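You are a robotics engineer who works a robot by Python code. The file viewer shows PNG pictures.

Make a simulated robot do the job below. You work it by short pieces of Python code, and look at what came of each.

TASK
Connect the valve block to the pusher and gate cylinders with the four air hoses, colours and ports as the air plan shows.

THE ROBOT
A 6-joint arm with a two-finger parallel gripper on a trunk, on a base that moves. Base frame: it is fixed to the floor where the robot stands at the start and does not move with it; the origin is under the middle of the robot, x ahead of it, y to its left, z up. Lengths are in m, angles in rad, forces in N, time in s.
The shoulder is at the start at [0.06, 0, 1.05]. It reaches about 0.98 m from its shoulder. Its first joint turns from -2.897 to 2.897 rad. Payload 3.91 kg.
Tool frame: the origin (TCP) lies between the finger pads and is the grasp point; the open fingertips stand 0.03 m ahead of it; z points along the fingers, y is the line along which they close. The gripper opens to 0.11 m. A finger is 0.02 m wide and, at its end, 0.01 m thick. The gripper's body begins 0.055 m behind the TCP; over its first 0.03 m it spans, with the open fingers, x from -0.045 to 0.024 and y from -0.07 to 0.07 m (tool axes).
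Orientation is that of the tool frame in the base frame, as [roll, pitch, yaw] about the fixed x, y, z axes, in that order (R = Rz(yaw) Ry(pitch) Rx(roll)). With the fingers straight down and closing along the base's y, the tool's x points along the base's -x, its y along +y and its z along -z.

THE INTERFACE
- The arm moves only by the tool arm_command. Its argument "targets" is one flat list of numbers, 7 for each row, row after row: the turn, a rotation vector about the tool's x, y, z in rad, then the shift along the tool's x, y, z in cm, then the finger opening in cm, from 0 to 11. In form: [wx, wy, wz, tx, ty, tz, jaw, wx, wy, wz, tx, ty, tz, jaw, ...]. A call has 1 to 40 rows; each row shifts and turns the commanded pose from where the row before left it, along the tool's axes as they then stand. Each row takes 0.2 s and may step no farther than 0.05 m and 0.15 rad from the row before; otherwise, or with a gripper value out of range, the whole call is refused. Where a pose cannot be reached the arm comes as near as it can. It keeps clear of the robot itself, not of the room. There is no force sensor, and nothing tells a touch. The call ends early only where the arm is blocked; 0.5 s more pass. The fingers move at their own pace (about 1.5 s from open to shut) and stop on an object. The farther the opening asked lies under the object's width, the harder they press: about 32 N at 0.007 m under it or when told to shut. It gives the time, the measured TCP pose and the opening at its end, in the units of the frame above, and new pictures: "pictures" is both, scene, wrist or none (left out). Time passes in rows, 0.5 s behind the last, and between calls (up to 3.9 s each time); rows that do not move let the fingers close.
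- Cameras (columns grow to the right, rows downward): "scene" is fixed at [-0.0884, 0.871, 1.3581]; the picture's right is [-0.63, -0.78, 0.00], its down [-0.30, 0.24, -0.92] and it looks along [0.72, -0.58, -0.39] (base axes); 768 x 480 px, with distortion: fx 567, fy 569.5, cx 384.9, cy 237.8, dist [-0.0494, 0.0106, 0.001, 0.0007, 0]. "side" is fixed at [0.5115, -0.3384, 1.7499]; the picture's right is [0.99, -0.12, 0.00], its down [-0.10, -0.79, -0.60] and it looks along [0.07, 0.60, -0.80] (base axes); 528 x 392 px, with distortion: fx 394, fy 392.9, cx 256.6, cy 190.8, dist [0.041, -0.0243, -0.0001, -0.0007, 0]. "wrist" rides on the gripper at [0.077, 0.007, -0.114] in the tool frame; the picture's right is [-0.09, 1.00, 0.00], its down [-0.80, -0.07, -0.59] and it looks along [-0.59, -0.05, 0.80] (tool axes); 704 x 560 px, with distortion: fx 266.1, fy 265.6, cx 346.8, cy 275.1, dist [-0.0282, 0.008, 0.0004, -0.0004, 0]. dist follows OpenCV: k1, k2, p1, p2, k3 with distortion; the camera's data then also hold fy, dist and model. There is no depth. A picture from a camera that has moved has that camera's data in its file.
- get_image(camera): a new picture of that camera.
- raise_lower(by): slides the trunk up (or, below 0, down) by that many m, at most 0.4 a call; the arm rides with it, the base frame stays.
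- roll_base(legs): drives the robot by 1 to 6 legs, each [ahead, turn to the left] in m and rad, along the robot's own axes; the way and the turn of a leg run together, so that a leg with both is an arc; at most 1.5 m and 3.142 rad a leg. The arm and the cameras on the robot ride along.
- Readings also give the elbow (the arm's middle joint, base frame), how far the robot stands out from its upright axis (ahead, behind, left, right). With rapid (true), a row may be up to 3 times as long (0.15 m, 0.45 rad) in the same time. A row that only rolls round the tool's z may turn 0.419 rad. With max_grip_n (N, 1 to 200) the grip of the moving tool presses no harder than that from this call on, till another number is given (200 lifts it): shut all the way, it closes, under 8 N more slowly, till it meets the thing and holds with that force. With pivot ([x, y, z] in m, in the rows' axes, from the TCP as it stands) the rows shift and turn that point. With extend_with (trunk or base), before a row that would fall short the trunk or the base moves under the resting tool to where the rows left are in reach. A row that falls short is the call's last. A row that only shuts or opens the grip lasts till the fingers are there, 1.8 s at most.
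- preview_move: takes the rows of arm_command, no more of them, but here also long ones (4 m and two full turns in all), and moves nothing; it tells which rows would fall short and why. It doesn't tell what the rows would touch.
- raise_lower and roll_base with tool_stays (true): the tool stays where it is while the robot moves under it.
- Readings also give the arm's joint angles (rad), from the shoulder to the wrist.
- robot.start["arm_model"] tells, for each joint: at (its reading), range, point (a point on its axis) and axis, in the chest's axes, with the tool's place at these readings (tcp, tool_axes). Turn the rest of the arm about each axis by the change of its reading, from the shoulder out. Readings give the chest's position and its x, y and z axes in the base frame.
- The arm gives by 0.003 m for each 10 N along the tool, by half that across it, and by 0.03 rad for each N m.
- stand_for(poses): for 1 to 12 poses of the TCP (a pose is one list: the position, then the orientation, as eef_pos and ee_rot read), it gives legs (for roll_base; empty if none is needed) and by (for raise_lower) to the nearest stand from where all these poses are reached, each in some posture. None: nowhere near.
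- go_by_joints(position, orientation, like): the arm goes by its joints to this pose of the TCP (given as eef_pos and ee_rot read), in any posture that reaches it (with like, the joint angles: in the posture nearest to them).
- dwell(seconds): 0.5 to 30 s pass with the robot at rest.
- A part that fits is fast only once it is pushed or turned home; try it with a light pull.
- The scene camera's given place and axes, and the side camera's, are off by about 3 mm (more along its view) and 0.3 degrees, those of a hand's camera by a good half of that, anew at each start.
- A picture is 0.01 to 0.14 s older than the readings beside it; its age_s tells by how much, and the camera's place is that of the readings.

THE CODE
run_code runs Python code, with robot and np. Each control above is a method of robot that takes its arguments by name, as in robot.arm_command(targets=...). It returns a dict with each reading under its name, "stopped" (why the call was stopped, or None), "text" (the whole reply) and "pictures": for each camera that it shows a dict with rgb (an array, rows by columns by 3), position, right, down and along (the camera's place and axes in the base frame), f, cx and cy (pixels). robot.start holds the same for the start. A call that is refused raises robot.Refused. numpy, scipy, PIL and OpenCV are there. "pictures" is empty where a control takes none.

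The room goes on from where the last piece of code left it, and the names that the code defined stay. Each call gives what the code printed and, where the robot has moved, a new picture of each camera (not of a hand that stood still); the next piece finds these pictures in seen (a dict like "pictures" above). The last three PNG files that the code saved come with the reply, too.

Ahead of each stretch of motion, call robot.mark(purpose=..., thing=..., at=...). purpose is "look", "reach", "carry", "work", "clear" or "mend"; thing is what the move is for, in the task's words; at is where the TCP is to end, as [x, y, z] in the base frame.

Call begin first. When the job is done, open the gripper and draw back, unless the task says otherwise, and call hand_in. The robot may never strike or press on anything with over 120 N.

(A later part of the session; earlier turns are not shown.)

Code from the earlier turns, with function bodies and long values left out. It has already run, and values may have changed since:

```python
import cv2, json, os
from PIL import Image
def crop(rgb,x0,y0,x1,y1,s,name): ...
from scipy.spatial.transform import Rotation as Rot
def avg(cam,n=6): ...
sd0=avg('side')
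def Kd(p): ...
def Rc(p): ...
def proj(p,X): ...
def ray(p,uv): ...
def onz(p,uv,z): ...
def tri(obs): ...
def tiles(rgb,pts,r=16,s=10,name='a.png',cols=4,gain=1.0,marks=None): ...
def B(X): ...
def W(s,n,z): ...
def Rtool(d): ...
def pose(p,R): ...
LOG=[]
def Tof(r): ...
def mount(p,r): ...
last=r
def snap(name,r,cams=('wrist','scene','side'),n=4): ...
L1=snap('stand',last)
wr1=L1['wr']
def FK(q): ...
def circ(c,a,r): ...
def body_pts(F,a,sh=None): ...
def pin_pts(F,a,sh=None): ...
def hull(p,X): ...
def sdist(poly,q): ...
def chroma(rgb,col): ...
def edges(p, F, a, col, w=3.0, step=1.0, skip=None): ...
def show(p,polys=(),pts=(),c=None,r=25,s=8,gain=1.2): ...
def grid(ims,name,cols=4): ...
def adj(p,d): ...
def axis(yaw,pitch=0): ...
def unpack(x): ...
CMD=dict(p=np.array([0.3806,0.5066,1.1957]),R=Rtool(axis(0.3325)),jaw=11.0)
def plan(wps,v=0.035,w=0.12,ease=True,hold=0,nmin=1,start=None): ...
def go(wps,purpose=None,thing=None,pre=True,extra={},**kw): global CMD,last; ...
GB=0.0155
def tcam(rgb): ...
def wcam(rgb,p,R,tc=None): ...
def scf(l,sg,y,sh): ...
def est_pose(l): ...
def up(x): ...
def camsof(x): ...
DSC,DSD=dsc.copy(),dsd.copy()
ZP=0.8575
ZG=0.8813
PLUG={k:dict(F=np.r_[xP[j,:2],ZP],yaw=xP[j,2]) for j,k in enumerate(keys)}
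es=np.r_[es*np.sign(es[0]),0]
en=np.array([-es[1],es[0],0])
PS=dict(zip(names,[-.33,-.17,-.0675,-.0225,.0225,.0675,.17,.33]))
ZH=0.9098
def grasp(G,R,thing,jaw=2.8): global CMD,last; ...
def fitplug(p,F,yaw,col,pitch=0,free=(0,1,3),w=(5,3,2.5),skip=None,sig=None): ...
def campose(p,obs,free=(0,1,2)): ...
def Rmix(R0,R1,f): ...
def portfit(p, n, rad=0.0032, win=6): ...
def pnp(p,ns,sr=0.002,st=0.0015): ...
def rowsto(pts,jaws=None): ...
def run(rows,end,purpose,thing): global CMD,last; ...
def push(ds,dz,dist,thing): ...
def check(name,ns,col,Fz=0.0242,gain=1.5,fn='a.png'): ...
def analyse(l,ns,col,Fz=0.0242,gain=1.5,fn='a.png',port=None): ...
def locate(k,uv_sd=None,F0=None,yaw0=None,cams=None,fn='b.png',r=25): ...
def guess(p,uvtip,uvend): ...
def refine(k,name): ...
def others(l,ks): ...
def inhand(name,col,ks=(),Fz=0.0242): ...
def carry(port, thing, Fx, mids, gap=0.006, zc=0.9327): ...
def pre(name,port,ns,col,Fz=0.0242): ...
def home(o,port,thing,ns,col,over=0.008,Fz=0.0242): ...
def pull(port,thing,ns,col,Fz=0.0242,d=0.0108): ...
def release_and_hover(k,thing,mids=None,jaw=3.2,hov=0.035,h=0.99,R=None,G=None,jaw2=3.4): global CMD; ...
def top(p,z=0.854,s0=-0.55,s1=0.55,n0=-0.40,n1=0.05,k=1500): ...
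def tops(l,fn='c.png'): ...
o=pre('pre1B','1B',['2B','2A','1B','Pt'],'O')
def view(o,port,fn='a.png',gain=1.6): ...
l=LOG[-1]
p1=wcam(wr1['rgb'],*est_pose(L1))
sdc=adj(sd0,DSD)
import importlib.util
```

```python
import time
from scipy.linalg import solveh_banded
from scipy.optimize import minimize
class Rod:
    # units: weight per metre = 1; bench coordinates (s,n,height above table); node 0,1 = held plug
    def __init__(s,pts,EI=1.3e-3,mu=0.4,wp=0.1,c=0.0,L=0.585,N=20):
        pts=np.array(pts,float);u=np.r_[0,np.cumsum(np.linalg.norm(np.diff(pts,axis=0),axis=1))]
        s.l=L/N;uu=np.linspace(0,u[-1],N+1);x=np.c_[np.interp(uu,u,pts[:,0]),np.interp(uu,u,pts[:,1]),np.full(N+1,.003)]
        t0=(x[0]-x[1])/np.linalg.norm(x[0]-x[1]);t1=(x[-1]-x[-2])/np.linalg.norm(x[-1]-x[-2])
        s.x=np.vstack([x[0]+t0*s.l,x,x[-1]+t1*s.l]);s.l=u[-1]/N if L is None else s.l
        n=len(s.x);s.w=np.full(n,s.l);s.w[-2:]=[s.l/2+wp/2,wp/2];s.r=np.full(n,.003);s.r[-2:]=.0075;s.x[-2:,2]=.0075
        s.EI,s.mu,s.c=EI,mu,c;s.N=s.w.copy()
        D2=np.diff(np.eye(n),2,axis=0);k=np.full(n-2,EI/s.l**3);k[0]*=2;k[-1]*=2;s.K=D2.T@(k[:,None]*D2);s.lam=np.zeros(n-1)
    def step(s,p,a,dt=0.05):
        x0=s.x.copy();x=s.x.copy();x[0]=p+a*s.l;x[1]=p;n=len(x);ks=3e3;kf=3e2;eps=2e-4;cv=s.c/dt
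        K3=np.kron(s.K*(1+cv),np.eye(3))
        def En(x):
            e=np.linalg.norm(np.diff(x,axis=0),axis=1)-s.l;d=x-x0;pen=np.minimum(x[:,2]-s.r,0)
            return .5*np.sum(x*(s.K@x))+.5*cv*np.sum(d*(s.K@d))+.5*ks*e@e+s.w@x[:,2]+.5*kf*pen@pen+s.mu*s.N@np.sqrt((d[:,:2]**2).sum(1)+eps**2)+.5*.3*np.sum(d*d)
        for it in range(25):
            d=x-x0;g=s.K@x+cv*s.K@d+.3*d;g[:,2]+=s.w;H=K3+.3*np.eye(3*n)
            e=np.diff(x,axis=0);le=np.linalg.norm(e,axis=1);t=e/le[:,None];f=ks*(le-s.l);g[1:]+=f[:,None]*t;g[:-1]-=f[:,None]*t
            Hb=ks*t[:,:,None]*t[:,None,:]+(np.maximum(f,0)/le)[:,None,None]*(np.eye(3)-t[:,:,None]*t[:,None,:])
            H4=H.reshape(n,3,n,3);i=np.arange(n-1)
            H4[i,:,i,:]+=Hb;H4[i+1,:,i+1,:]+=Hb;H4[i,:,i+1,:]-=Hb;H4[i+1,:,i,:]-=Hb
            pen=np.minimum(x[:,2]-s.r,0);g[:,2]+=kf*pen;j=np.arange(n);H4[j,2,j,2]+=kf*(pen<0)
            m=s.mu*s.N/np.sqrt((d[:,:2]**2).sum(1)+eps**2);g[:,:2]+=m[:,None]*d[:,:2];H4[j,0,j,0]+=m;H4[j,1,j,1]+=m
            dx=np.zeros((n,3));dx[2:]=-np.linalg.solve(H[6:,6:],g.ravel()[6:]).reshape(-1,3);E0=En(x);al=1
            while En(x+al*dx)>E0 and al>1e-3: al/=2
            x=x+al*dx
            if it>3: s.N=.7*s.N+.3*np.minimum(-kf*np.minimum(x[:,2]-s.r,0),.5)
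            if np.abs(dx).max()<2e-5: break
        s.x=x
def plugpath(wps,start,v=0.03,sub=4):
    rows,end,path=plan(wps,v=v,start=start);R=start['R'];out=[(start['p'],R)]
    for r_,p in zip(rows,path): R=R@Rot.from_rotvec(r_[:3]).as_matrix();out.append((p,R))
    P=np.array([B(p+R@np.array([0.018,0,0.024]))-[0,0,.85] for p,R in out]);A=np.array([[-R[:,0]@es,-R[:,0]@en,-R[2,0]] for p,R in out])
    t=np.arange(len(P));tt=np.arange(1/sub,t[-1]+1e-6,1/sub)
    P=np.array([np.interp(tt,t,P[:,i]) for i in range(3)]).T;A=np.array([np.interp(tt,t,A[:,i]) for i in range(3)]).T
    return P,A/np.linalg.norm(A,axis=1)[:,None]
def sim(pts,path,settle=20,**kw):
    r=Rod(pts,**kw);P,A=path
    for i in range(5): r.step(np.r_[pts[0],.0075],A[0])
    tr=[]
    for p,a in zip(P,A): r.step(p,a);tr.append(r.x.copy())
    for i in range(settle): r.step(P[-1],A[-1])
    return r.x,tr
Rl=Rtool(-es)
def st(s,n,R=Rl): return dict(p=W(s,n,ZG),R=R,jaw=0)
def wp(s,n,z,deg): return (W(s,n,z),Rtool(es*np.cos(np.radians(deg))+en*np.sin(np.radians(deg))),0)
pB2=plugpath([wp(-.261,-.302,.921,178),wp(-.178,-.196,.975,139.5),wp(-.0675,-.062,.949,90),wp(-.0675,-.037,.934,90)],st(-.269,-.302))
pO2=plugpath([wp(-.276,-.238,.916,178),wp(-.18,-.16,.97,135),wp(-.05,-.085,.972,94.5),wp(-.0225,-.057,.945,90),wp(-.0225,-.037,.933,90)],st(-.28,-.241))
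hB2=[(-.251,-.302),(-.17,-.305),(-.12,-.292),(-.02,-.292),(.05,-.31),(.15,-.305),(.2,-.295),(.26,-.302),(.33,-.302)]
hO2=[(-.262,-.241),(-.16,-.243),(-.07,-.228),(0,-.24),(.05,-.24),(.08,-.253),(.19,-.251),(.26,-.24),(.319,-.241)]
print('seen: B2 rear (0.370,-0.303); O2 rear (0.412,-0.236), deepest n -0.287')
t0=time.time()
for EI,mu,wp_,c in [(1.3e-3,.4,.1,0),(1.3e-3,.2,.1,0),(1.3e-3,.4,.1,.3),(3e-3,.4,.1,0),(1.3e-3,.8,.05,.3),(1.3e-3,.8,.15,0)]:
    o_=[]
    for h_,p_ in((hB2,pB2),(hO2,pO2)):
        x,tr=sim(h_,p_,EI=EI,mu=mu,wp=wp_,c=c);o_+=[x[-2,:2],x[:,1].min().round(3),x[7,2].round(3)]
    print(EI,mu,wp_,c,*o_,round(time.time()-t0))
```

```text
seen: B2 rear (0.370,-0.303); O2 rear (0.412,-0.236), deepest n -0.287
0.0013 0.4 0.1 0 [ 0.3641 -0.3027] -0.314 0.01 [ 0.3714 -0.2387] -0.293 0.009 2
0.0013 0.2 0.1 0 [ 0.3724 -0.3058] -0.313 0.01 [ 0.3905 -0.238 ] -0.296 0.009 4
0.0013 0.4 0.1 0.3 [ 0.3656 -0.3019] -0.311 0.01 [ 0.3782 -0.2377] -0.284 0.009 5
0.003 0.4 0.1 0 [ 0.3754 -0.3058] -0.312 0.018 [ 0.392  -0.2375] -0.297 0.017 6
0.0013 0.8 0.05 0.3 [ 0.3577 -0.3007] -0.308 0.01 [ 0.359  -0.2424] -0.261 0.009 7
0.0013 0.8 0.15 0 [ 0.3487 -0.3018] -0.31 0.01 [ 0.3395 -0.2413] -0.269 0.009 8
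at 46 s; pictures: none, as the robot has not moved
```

```python
PAR=[dict(EI=2e-3,mu=.15,wp=.1,c=.2),dict(EI=3e-3,mu=.25,wp=.1,c=.3),dict(EI=1.5e-3,mu=.12,wp=.1,c=0.0),dict(EI=2e-3,mu=.3,wp=.05,c=.6)]
for pr in PAR:
    o_=[]
    for h_,p_ in((hB2,pB2),(hO2,pO2)):
        x,tr=sim(h_,p_,**pr);o_+=[x[-2,:2],x[:,1].min().round(3),x[7,2].round(3)]
    print(pr,*o_)
hB1=[(-.217,-.169),(-.15,-.173),(-.1,-.16),(.02,-.158),(.06,-.173),(.11,-.174),(.16,-.185),(.26,-.169),(.363,-.169)]
hO1=[(-.345,-.07),(-.24,-.086),(-.15,-.08),(-.09,-.103),(-.05,-.108),(0,-.127),(.04,-.125),(.11,-.135),(.16,-.131),(.23,-.141)]
def draw(cases,fn,pars=PAR):
    k=900;ims=[]
    for nm,h_,p_ in cases:
        im=np.full((int(.45*k),int(1.05*k),3),255,np.uint8);T=lambda X:(np.c_[X[:,0]+.6,.03-X[:,1]]*k).astype(np.int32)
        for poly,c in [([(-.6,0),(.45,0)],(0,0,0)),([(-.6,-.355),(.45,-.355)],(0,0,0)),([(-.0675,-.035),(-.06,-.11),(-.04,-.17),(-.01,-.22),(.065,-.262),(.13,-.245),(.17,-.2),(.175,-.14),(.17,-.035)],(150,150,255)),([(-.0225,-.035),(-.01,-.1),(.03,-.17),(.11,-.25),(.18,-.287),(.3,-.275),(.41,-.236)],(255,200,150))]:
            cv2.polylines(im,[T(np.array(poly))],False,c,2)
        cv2.polylines(im,[T(p_[0])],False,(180,180,180),1)
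        out=[]
        for pr,c in zip(pars,[(255,0,0),(0,150,0),(0,0,255),(150,0,150)]):
            x,tr=sim(h_,p_,**pr);cv2.polylines(im,[T(x)],False,c,2);out.append((x[-2,:2].round(3).tolist(),round(min(t[-2,0] for t in tr),3)))
        cv2.putText(im,nm,(5,20),0,.6,(0,0,0),1);print(nm,len(p_[0])//4,'rows',out);ims.append(im)
    grid(ims,fn,2)
endPt=[wp(-.17,-.057,.945,90),wp(-.17,-.037,.933,90)];endPn=[wp(-.33,-.057,.945,90),wp(-.33,-.037,.933,90)]
cases=[('B1 direct',hB1,plugpath([wp(-.235,-.167,.916,178),wp(-.2,-.11,.96,130)]+endPt,st(-.235,-.169))),
('B1 roll',hB1,plugpath([wp(-.26,-.169,.91,180),wp(-.42,-.2,.95,180),wp(-.5,-.15,.98,120),wp(-.42,-.08,.98,45),wp(-.25,-.08,.975,45)]+endPt,st(-.235,-.169))),
('B1 high',hB1,plugpath([wp(-.26,-.169,.91,180),wp(-.40,-.2,1.0,170),wp(-.45,-.16,1.12,110),wp(-.3,-.1,1.1,60),wp(-.2,-.08,1.0,70)]+endPt,st(-.235,-.169))),
('B1 out',hB1,plugpath([wp(-.26,-.169,.91,180),wp(-.42,-.28,.95,160),wp(-.47,-.28,.97,100),wp(-.38,-.14,.975,50),wp(-.24,-.08,.97,50)]+endPt,st(-.235,-.169))),
('O1 direct',hO1,plugpath([wp(-.363,-.072,.916,174),wp(-.35,-.09,.96,130)]+endPn,st(-.363,-.068))),
('O1 draw',hO1,plugpath([wp(-.37,-.075,.916,174),wp(-.46,-.13,.97,140),wp(-.43,-.10,.975,80)]+endPn,st(-.363,-.068))),
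]
draw(cases,'c.png')
```

```text
{'EI': 0.002, 'mu': 0.15, 'wp': 0.1, 'c': 0.2} [ 0.3743 -0.3236] -0.324 0.013 [ 0.4109 -0.2725] -0.297 0.013
{'EI': 0.003, 'mu': 0.25, 'wp': 0.1, 'c': 0.3} [ 0.3755 -0.3197] -0.32 0.018 [ 0.409  -0.2654] -0.296 0.017
{'EI': 0.0015, 'mu': 0.12, 'wp': 0.1, 'c': 0.0} [ 0.3736 -0.3212] -0.322 0.011 [ 0.4066 -0.2677] -0.298 0.01
{'EI': 0.002, 'mu': 0.3, 'wp': 0.05, 'c': 0.6} [ 0.3731 -0.3149] -0.316 0.014 [ 0.4026 -0.2487] -0.29 0.013
B1 direct 17 rows [([0.327, -0.179], np.float64(0.33)), ([0.329, -0.179], np.float64(0.332)), ([0.328, -0.175], np.float64(0.331)), ([0.339, -0.172], np.float64(0.342))]
B1 roll 43 rows [([0.1, -0.521], np.float64(-0.026)), ([0.125, -0.492], np.float64(-0.024)), ([0.068, -0.545], np.float64(-0.027)), ([0.166, -0.328], np.float64(-0.004))]
B1 high 35 rows [([0.166, -0.448], np.float64(-0.013)), ([0.162, -0.441], np.float64(-0.007)), ([0.167, -0.443], np.float64(-0.017)), ([0.14, -0.337], np.float64(-0.006))]
B1 out 39 rows [([0.059, -0.553], np.float64(0.003)), ([0.086, -0.529], np.float64(0.007)), ([0.034, -0.567], np.float64(-0.004)), ([0.135, -0.394], np.float64(0.022))]
O1 direct 17 rows [([0.169, -0.148], np.float64(0.172)), ([0.171, -0.149], np.float64(0.174)), ([0.17, -0.142], np.float64(0.173)), ([0.183, -0.135], np.float64(0.186))]
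O1 draw 22 rows [([0.106, -0.195], np.float64(0.044)), ([0.107, -0.189], np.float64(0.045)), ([0.095, -0.198], np.float64(0.044)), ([0.12, -0.147], np.float64(0.057))]
at 46 s; pictures: c.png
```

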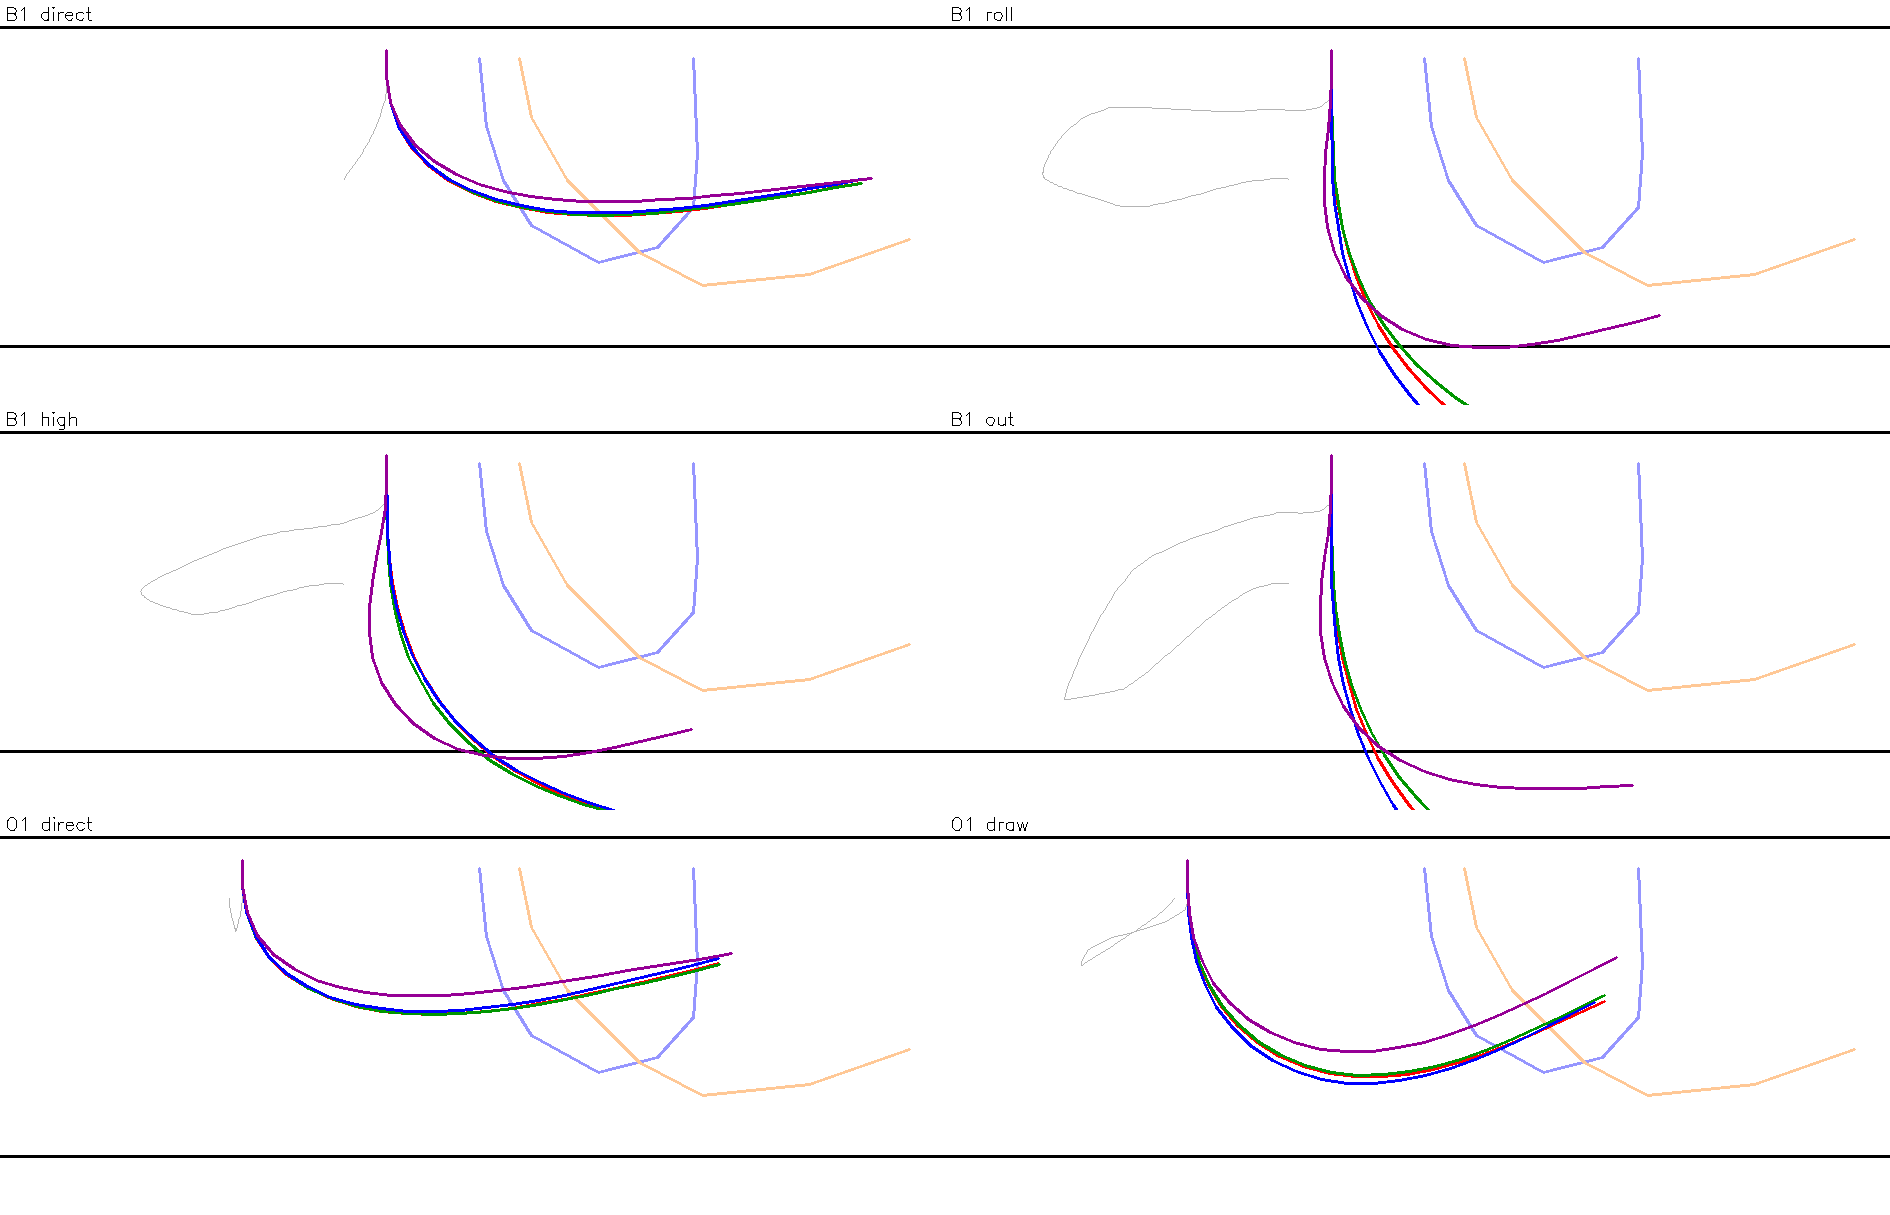

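```python
sc=adj(l['sc'],DSC);locate('B1L',cams=[sc,adj(l['sd'],DSD)])
r=release_and_hover('B1L',('orange air hose in valve port 1B','second blue air hose, left plug'),mids=[(-0.085,-0.075,0.985,.3),(-0.2,-0.155,0.95,.88)])
l=refine('B1L','hoverB1L')
```

```text
B1L [0.5448 0.5462 0.8575] [-0.2509 -0.1687  0.8575] yaw 1.8664060213183562 rel. bench deg -179.6 rms 0.1335600377692218
stopped: None t 46.5 cmd [-0.0224 -0.0183  0.9334] read-cmd s,n,z mm [-1.  -0.6 -0.4] rot [-0.0011  0.0017  0.0007] open 0.0325
preview: every row is in reach
15 rows; stopped: None t 50.0 cmd [0.5493 0.5313 0.9163] read-cmd mm [ 0.9997 -0.0488  1.3   ] rot [-0.002   0.0031  0.0002] open 0.0336 q [-0.51, 0.52, 0.0, 1.915, 0.002, 0.71, -1.026] chest z 1.0503
B1L [0.5451 0.5464 0.8575] [-0.2509 -0.1683  0.8575] yaw 1.8572646880108614 rel. bench deg 179.9 rms 0.13589968657566756
change mm [0.3276 0.1941 0.    ] yaw -0.009141333307494781 read-cmd [1.0449 0.1633 1.0971]
at 50 s; pictures: scene, wrist, side, b.png
```

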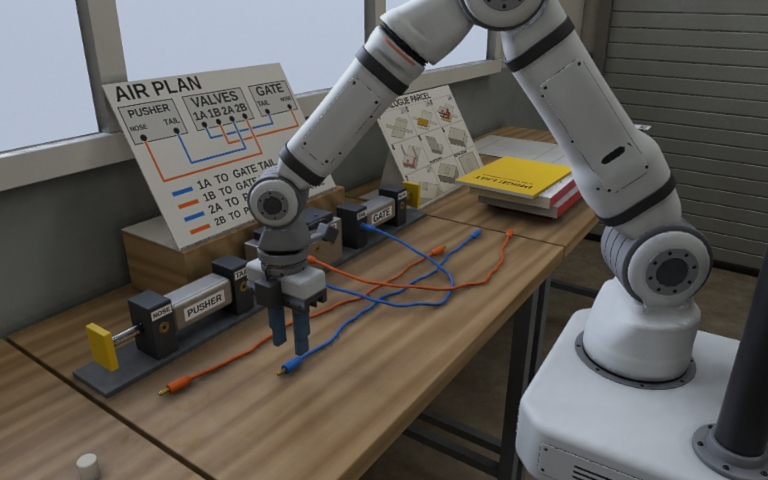

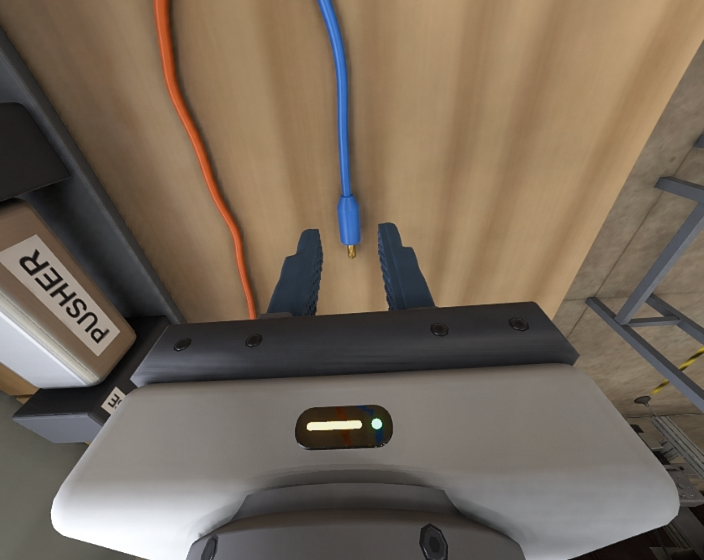

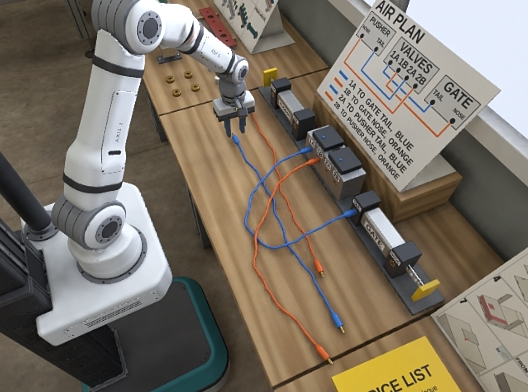

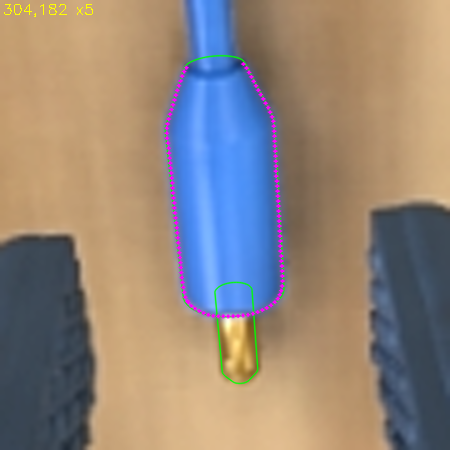

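```python
a=axis(PLUG['B1L']['yaw']);G=PLUG['B1L']['F']-a*GB;G[2]=ZG-0.0002
grasp(G,Rtool(a),'second blue air hose, left plug')
if 0.011<last['opening']<0.016:
    Rl=Rtool(-es)
    r=go([(W(-0.25,-0.168,0.892),Rl,0),(W(-0.46,-0.161,0.892),Rl,0),(W(-0.485,-0.16,0.8815),Rl,0)],'work','second blue air hose, drawn from under the first loop',v=0.028)
    l=snap('drawn',last);tops(l)
```

```text
stopped: None cmd [0.5495 0.5315 0.8811] read-cmd mm [0.0079 1.1977 0.8   ] rot [-0.0017  0.0022  0.0003] open 0.0137
preview: every row is in reach
12 rows; stopped: None t 54.8 cmd [0.4866 0.7731 0.8815] read-cmd mm [0.1908 0.1546 0.6   ] rot [ 0.0017 -0.0022 -0.0021] open 0.0137 q [-0.826, 0.923, 0.0, 1.236, -0.002, 0.979, -0.698] chest z 1.0503
at 55 s; pictures: scene, wrist, side, c.png
```

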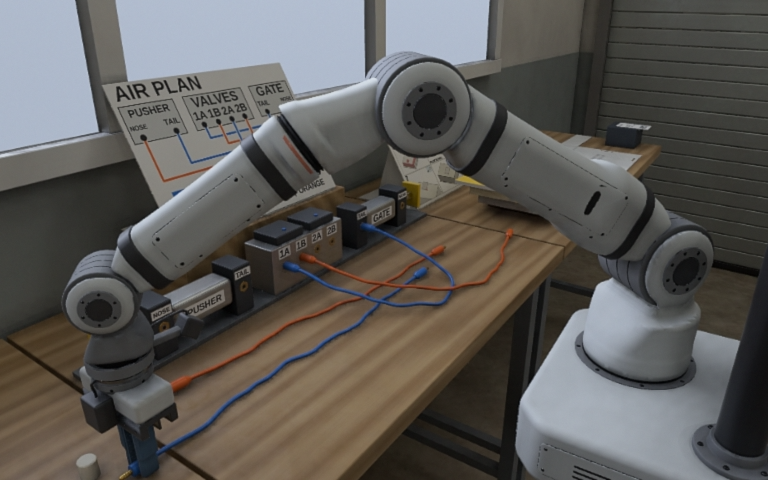

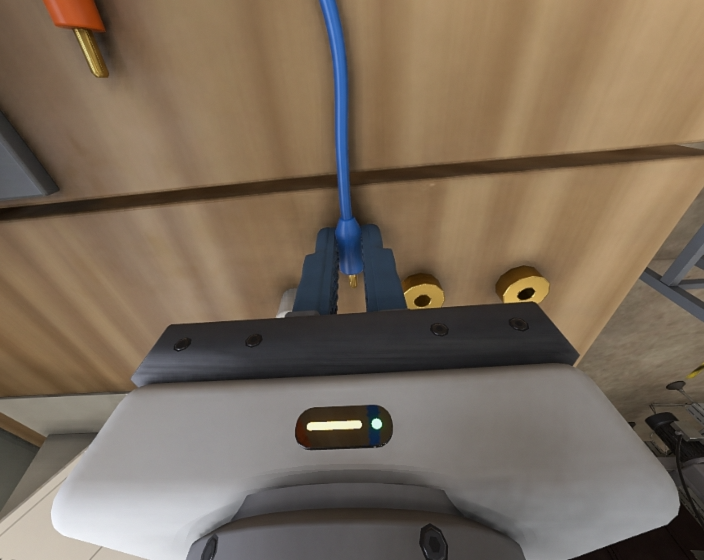

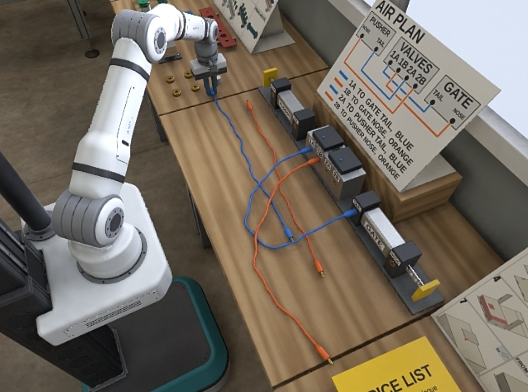

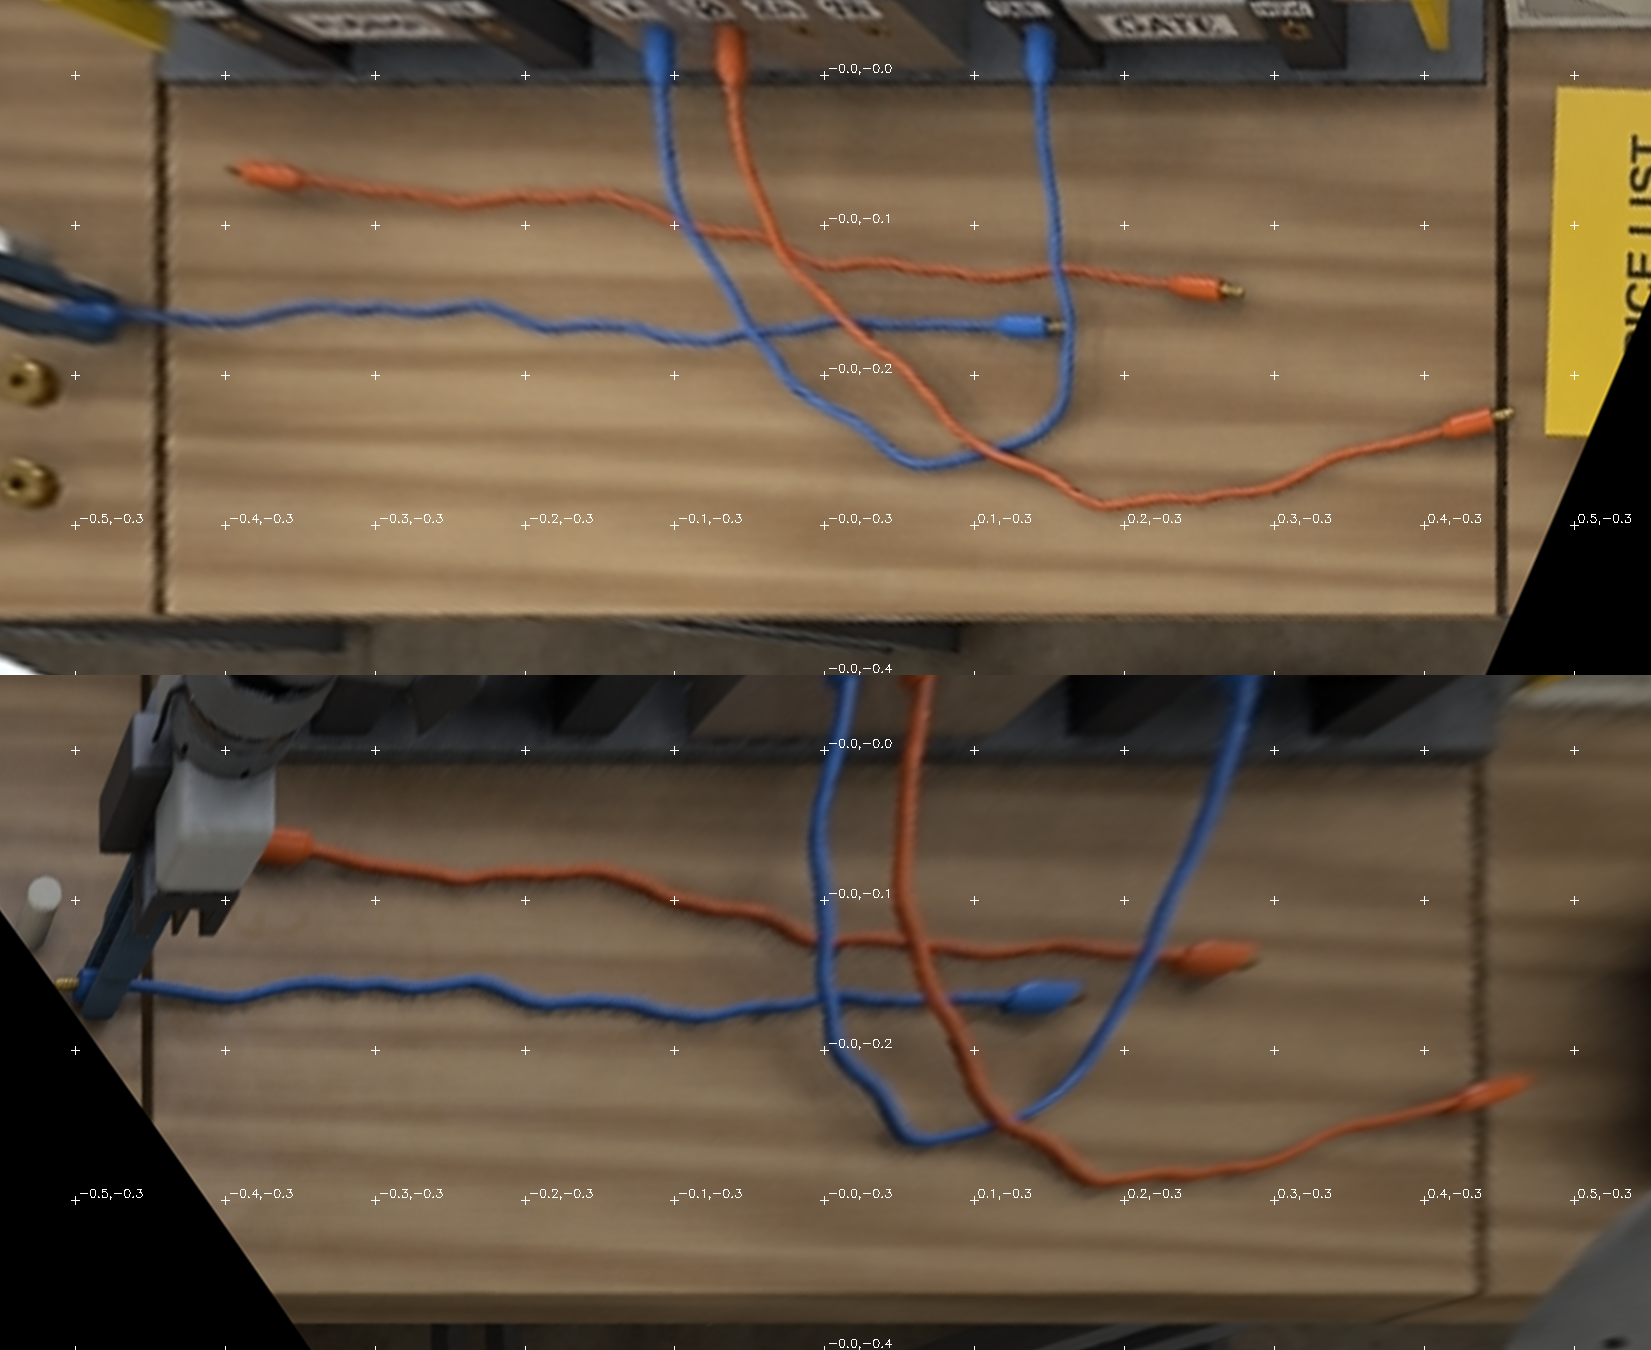

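```python
sc=adj(l['sc'],DSC);sd=adj(l['sd'],DSD)
locate('B1R',F0=W(0.147,-0.168,ZP),yaw0=np.arctan2(es[1],es[0]),cams=[sd,sc])
PLUG['B1L']=dict(F=W(-0.5005,-0.16,ZP),yaw=np.arctan2(-es[1],-es[0]))
def wj(s,n,z,deg,jaw): return (*wp(s,n,z,deg)[:2],jaw)
def opening(jaw,thing): run(*rowsto([CMD['p']],[jaw]),'clear',thing)
opening(2.8,'second blue air hose, left plug')
a=axis(PLUG['B1R']['yaw']);G=PLUG['B1R']['F']-a*GB;G[2]=ZG;bg=B(G)
r=go([wj(-.483,-.16,.92,179,2.8),wj(-.38,-.17,.97,150,3.0),wj(-.15,-.18,.98,90,3.0),wj(.09,-.17,.965,15,3.0),(G+[0,0,.035],Rtool(a),3.0)],'reach','second blue air hose, right plug',v=0.045,w=0.145)
l=refine('B1R','hoverB1R')
```

```text
B1R [0.6583 0.1633 0.8575] [ 0.1485 -0.1685  0.8575] yaw -1.3120658249615047 rel. bench deg -1.7 rms 0.3803805488011394
stopped: None t 55.6 cmd [-0.485  -0.16    0.8815] read-cmd s,n,z mm [0.  0.6 0.3] rot [ 0.0017 -0.0022 -0.0021] open 0.0285
preview: every row is in reach
25 rows; stopped: None t 61.2 cmd [0.6543 0.1783 0.9163] read-cmd mm [-0.5241  0.2235  0.2   ] rot [-0.004  -0.0004 -0.0015] open 0.0306 q [0.284, 0.407, 0.0, 2.121, -0.005, 0.613, 1.367] chest z 1.0503
B1R [0.6606 0.1622 0.8575] [ 0.1502 -0.1667  0.8575] yaw -1.3086494102745587 rel. bench deg -1.5 rms 0.08825541335109974
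change mm [ 2.2791 -1.0935  0.    ] yaw 0.003416414686945979 read-cmd [-0.6991 -0.5426  1.0861]
at 61 s; pictures: scene, wrist, side, b.png
```

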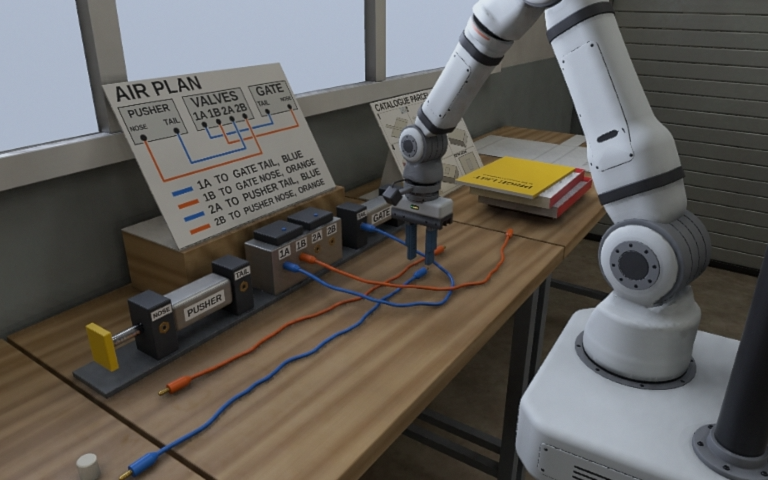

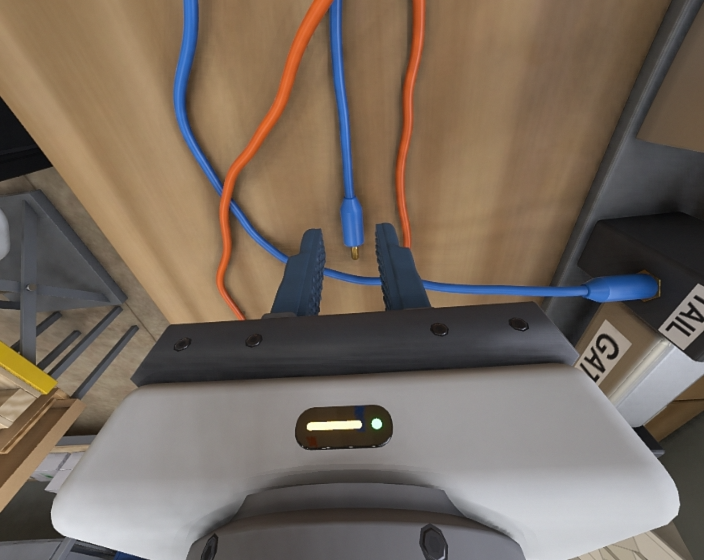

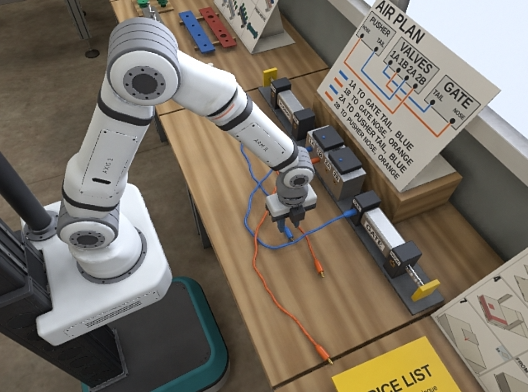

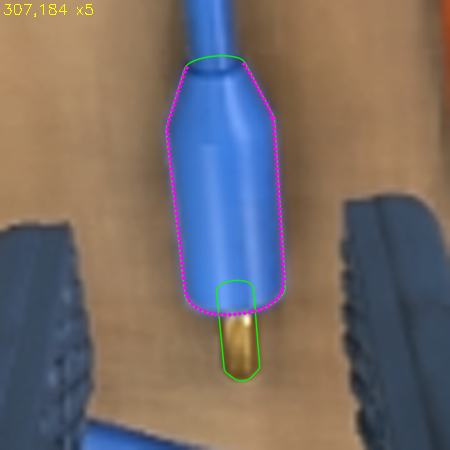

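```python
a=axis(PLUG['B1R']['yaw']);G=PLUG['B1R']['F']-a*GB;G[2]=ZG-0.0005
grasp(G,Rtool(a),'second blue air hose, right plug',jaw=2.6)
Fh=inhand('graspB1R','B')
hB1r=[(0.115,-.167),(.02,-.167),(-.08,-.178),(-.13,-.167),(-.18,-.168),(-.23,-.153),(-.34,-.154),(-.40,-.164),(-.467,-.16)]
end2A=[wp(.0225,-.052,.936,90),wp(.0225,-.036,.933,90)]
s0=dict(CMD)
cases=[('a',hB1r,plugpath([wp(.13,-.16,.905,2),wp(.10,-.10,.935,45)]+end2A,s0)),('b',hB1r,plugpath([wp(.13,-.155,.905,8),wp(.11,-.085,.935,65),wp(.05,-.062,.937,88)]+end2A[1:],s0))]
draw(cases,'c.png')
```

```text
stopped: None cmd [0.6566 0.1772 0.8808] read-cmd mm [-0.6521  0.6307  0.    ] rot [-0.004  -0.0005 -0.0049] open 0.0134
in hand [-0.0155 -0.0006  0.0242  3.1664  0.    ] 0.9621584714101643 read-cmd [-0.177  -1.0011  0.585 ]
a 17 rows [([-0.47, -0.159], np.float64(-0.475)), ([-0.472, -0.158], np.float64(-0.475)), ([-0.471, -0.159], np.float64(-0.474)), ([-0.479, -0.153], np.float64(-0.479))]
b 17 rows [([-0.448, -0.161], np.float64(-0.47)), ([-0.451, -0.16], np.float64(-0.47)), ([-0.444, -0.16], np.float64(-0.47)), ([-0.464, -0.153], np.float64(-0.469))]
at 63 s; pictures: scene, wrist, side, a.png, c.png
```

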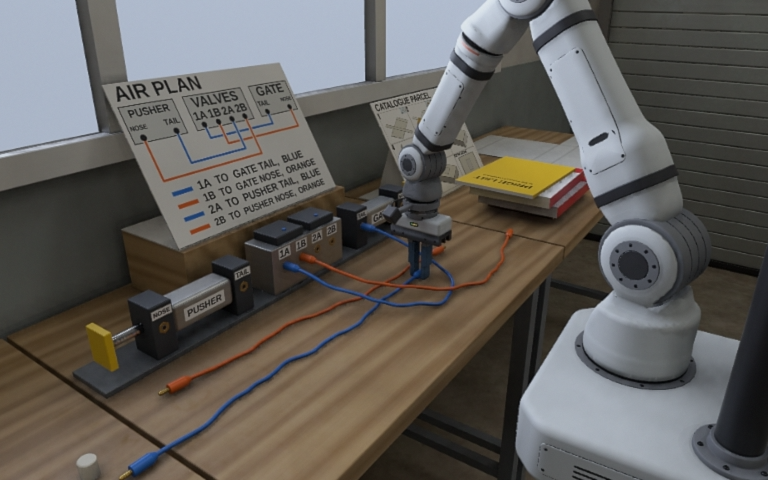

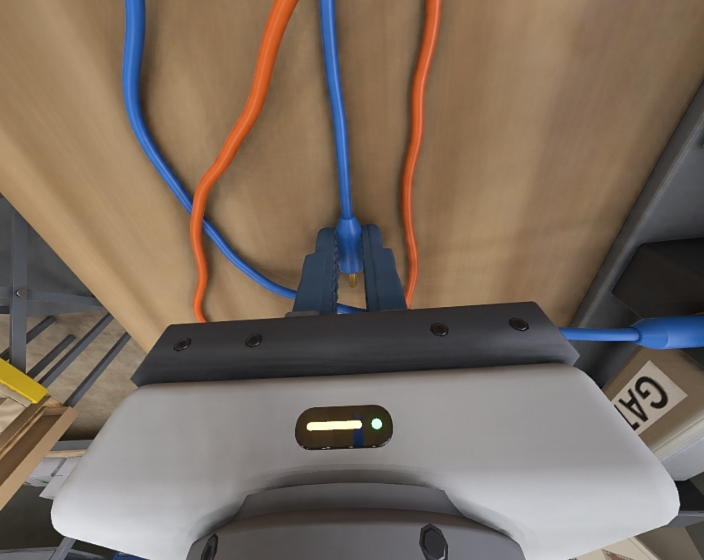

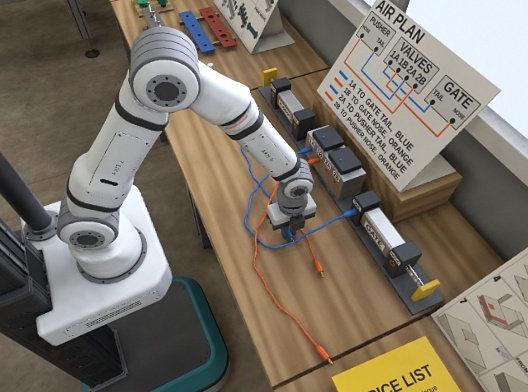

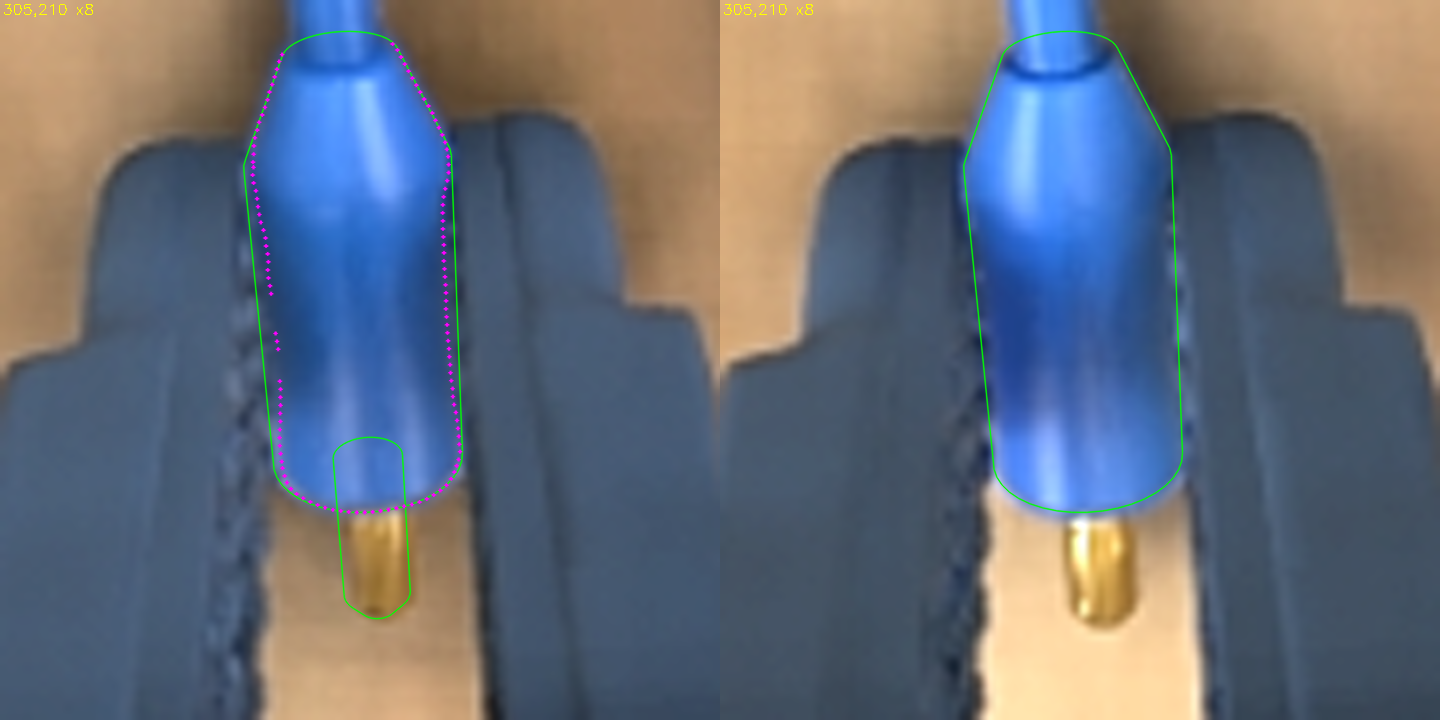

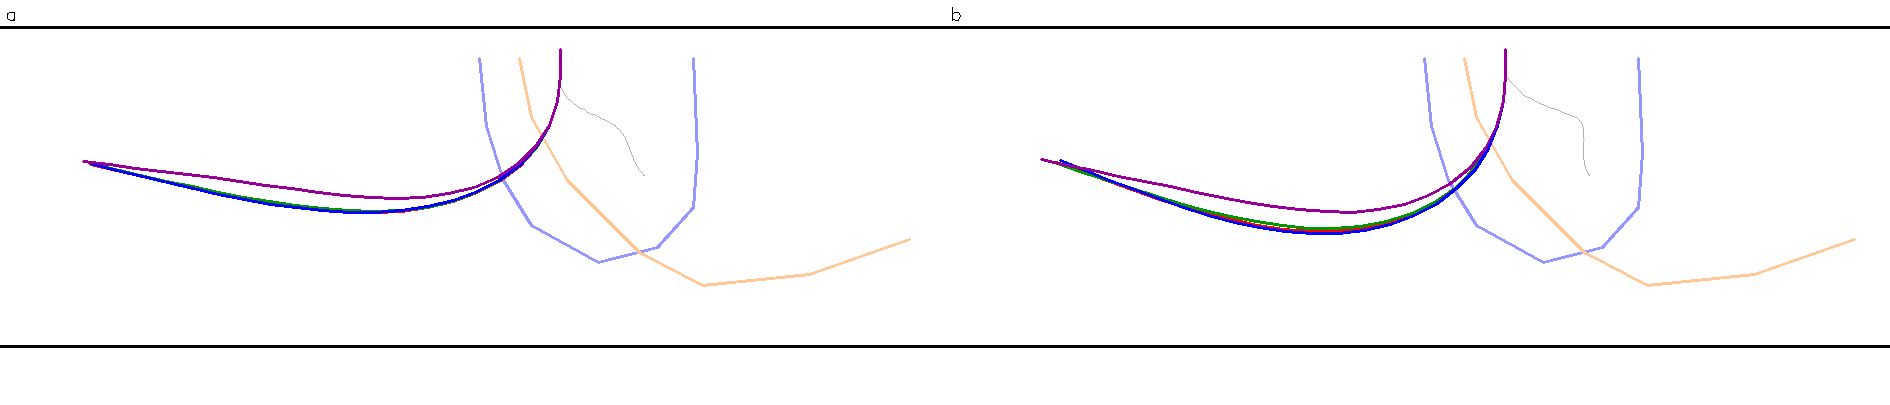

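```python
r=go([wp(.126,-.155,.905,8),wp(.105,-.087,.935,65),wp(.045,-.06,.936,88),wp(.0225,-0.021+Fh[0]+0.0005,.9330,90)],'carry','second blue air hose to valve port 2A',v=0.03)
o=pre('pre2A','2A',['2B','2A','Pt'],'B',Fz=0.024)
tops(o['l'])
```

```text
preview: every row is in reach
17 rows; stopped: None t 66.9 cmd [0.7496 0.3217 0.933 ] read-cmd mm [-0.8157  0.7587 -1.7   ] rot [-0.0012 -0.0014 -0.0013] open 0.0134 q [0.033, 0.599, 0.0, 1.71, -0.003, 0.831, 0.014] chest z 1.0502
plug in hand [-0.0154 -0.0003  0.024   3.1538  0.    ] 0.77 | pnp res [-0.1  -0.01  0.12  0.03 -0.02 -0.02] tool rot about s,n,z [ 0.0007 -0.0027 -0.0011]
tool [ 0.0222 -0.0375  0.9331] cmd [ 0.0225 -0.036   0.933 ] read [ 0.0223 -0.0366  0.9331]
plug face [ 0.0226 -0.022   0.9091] pin tip [ 0.0228 -0.007   0.9091]
tip error mm s,n,z [-0.1984 -7.0284 -0.6925]
at 67 s; pictures: scene, wrist, side, a.png, c.png
```

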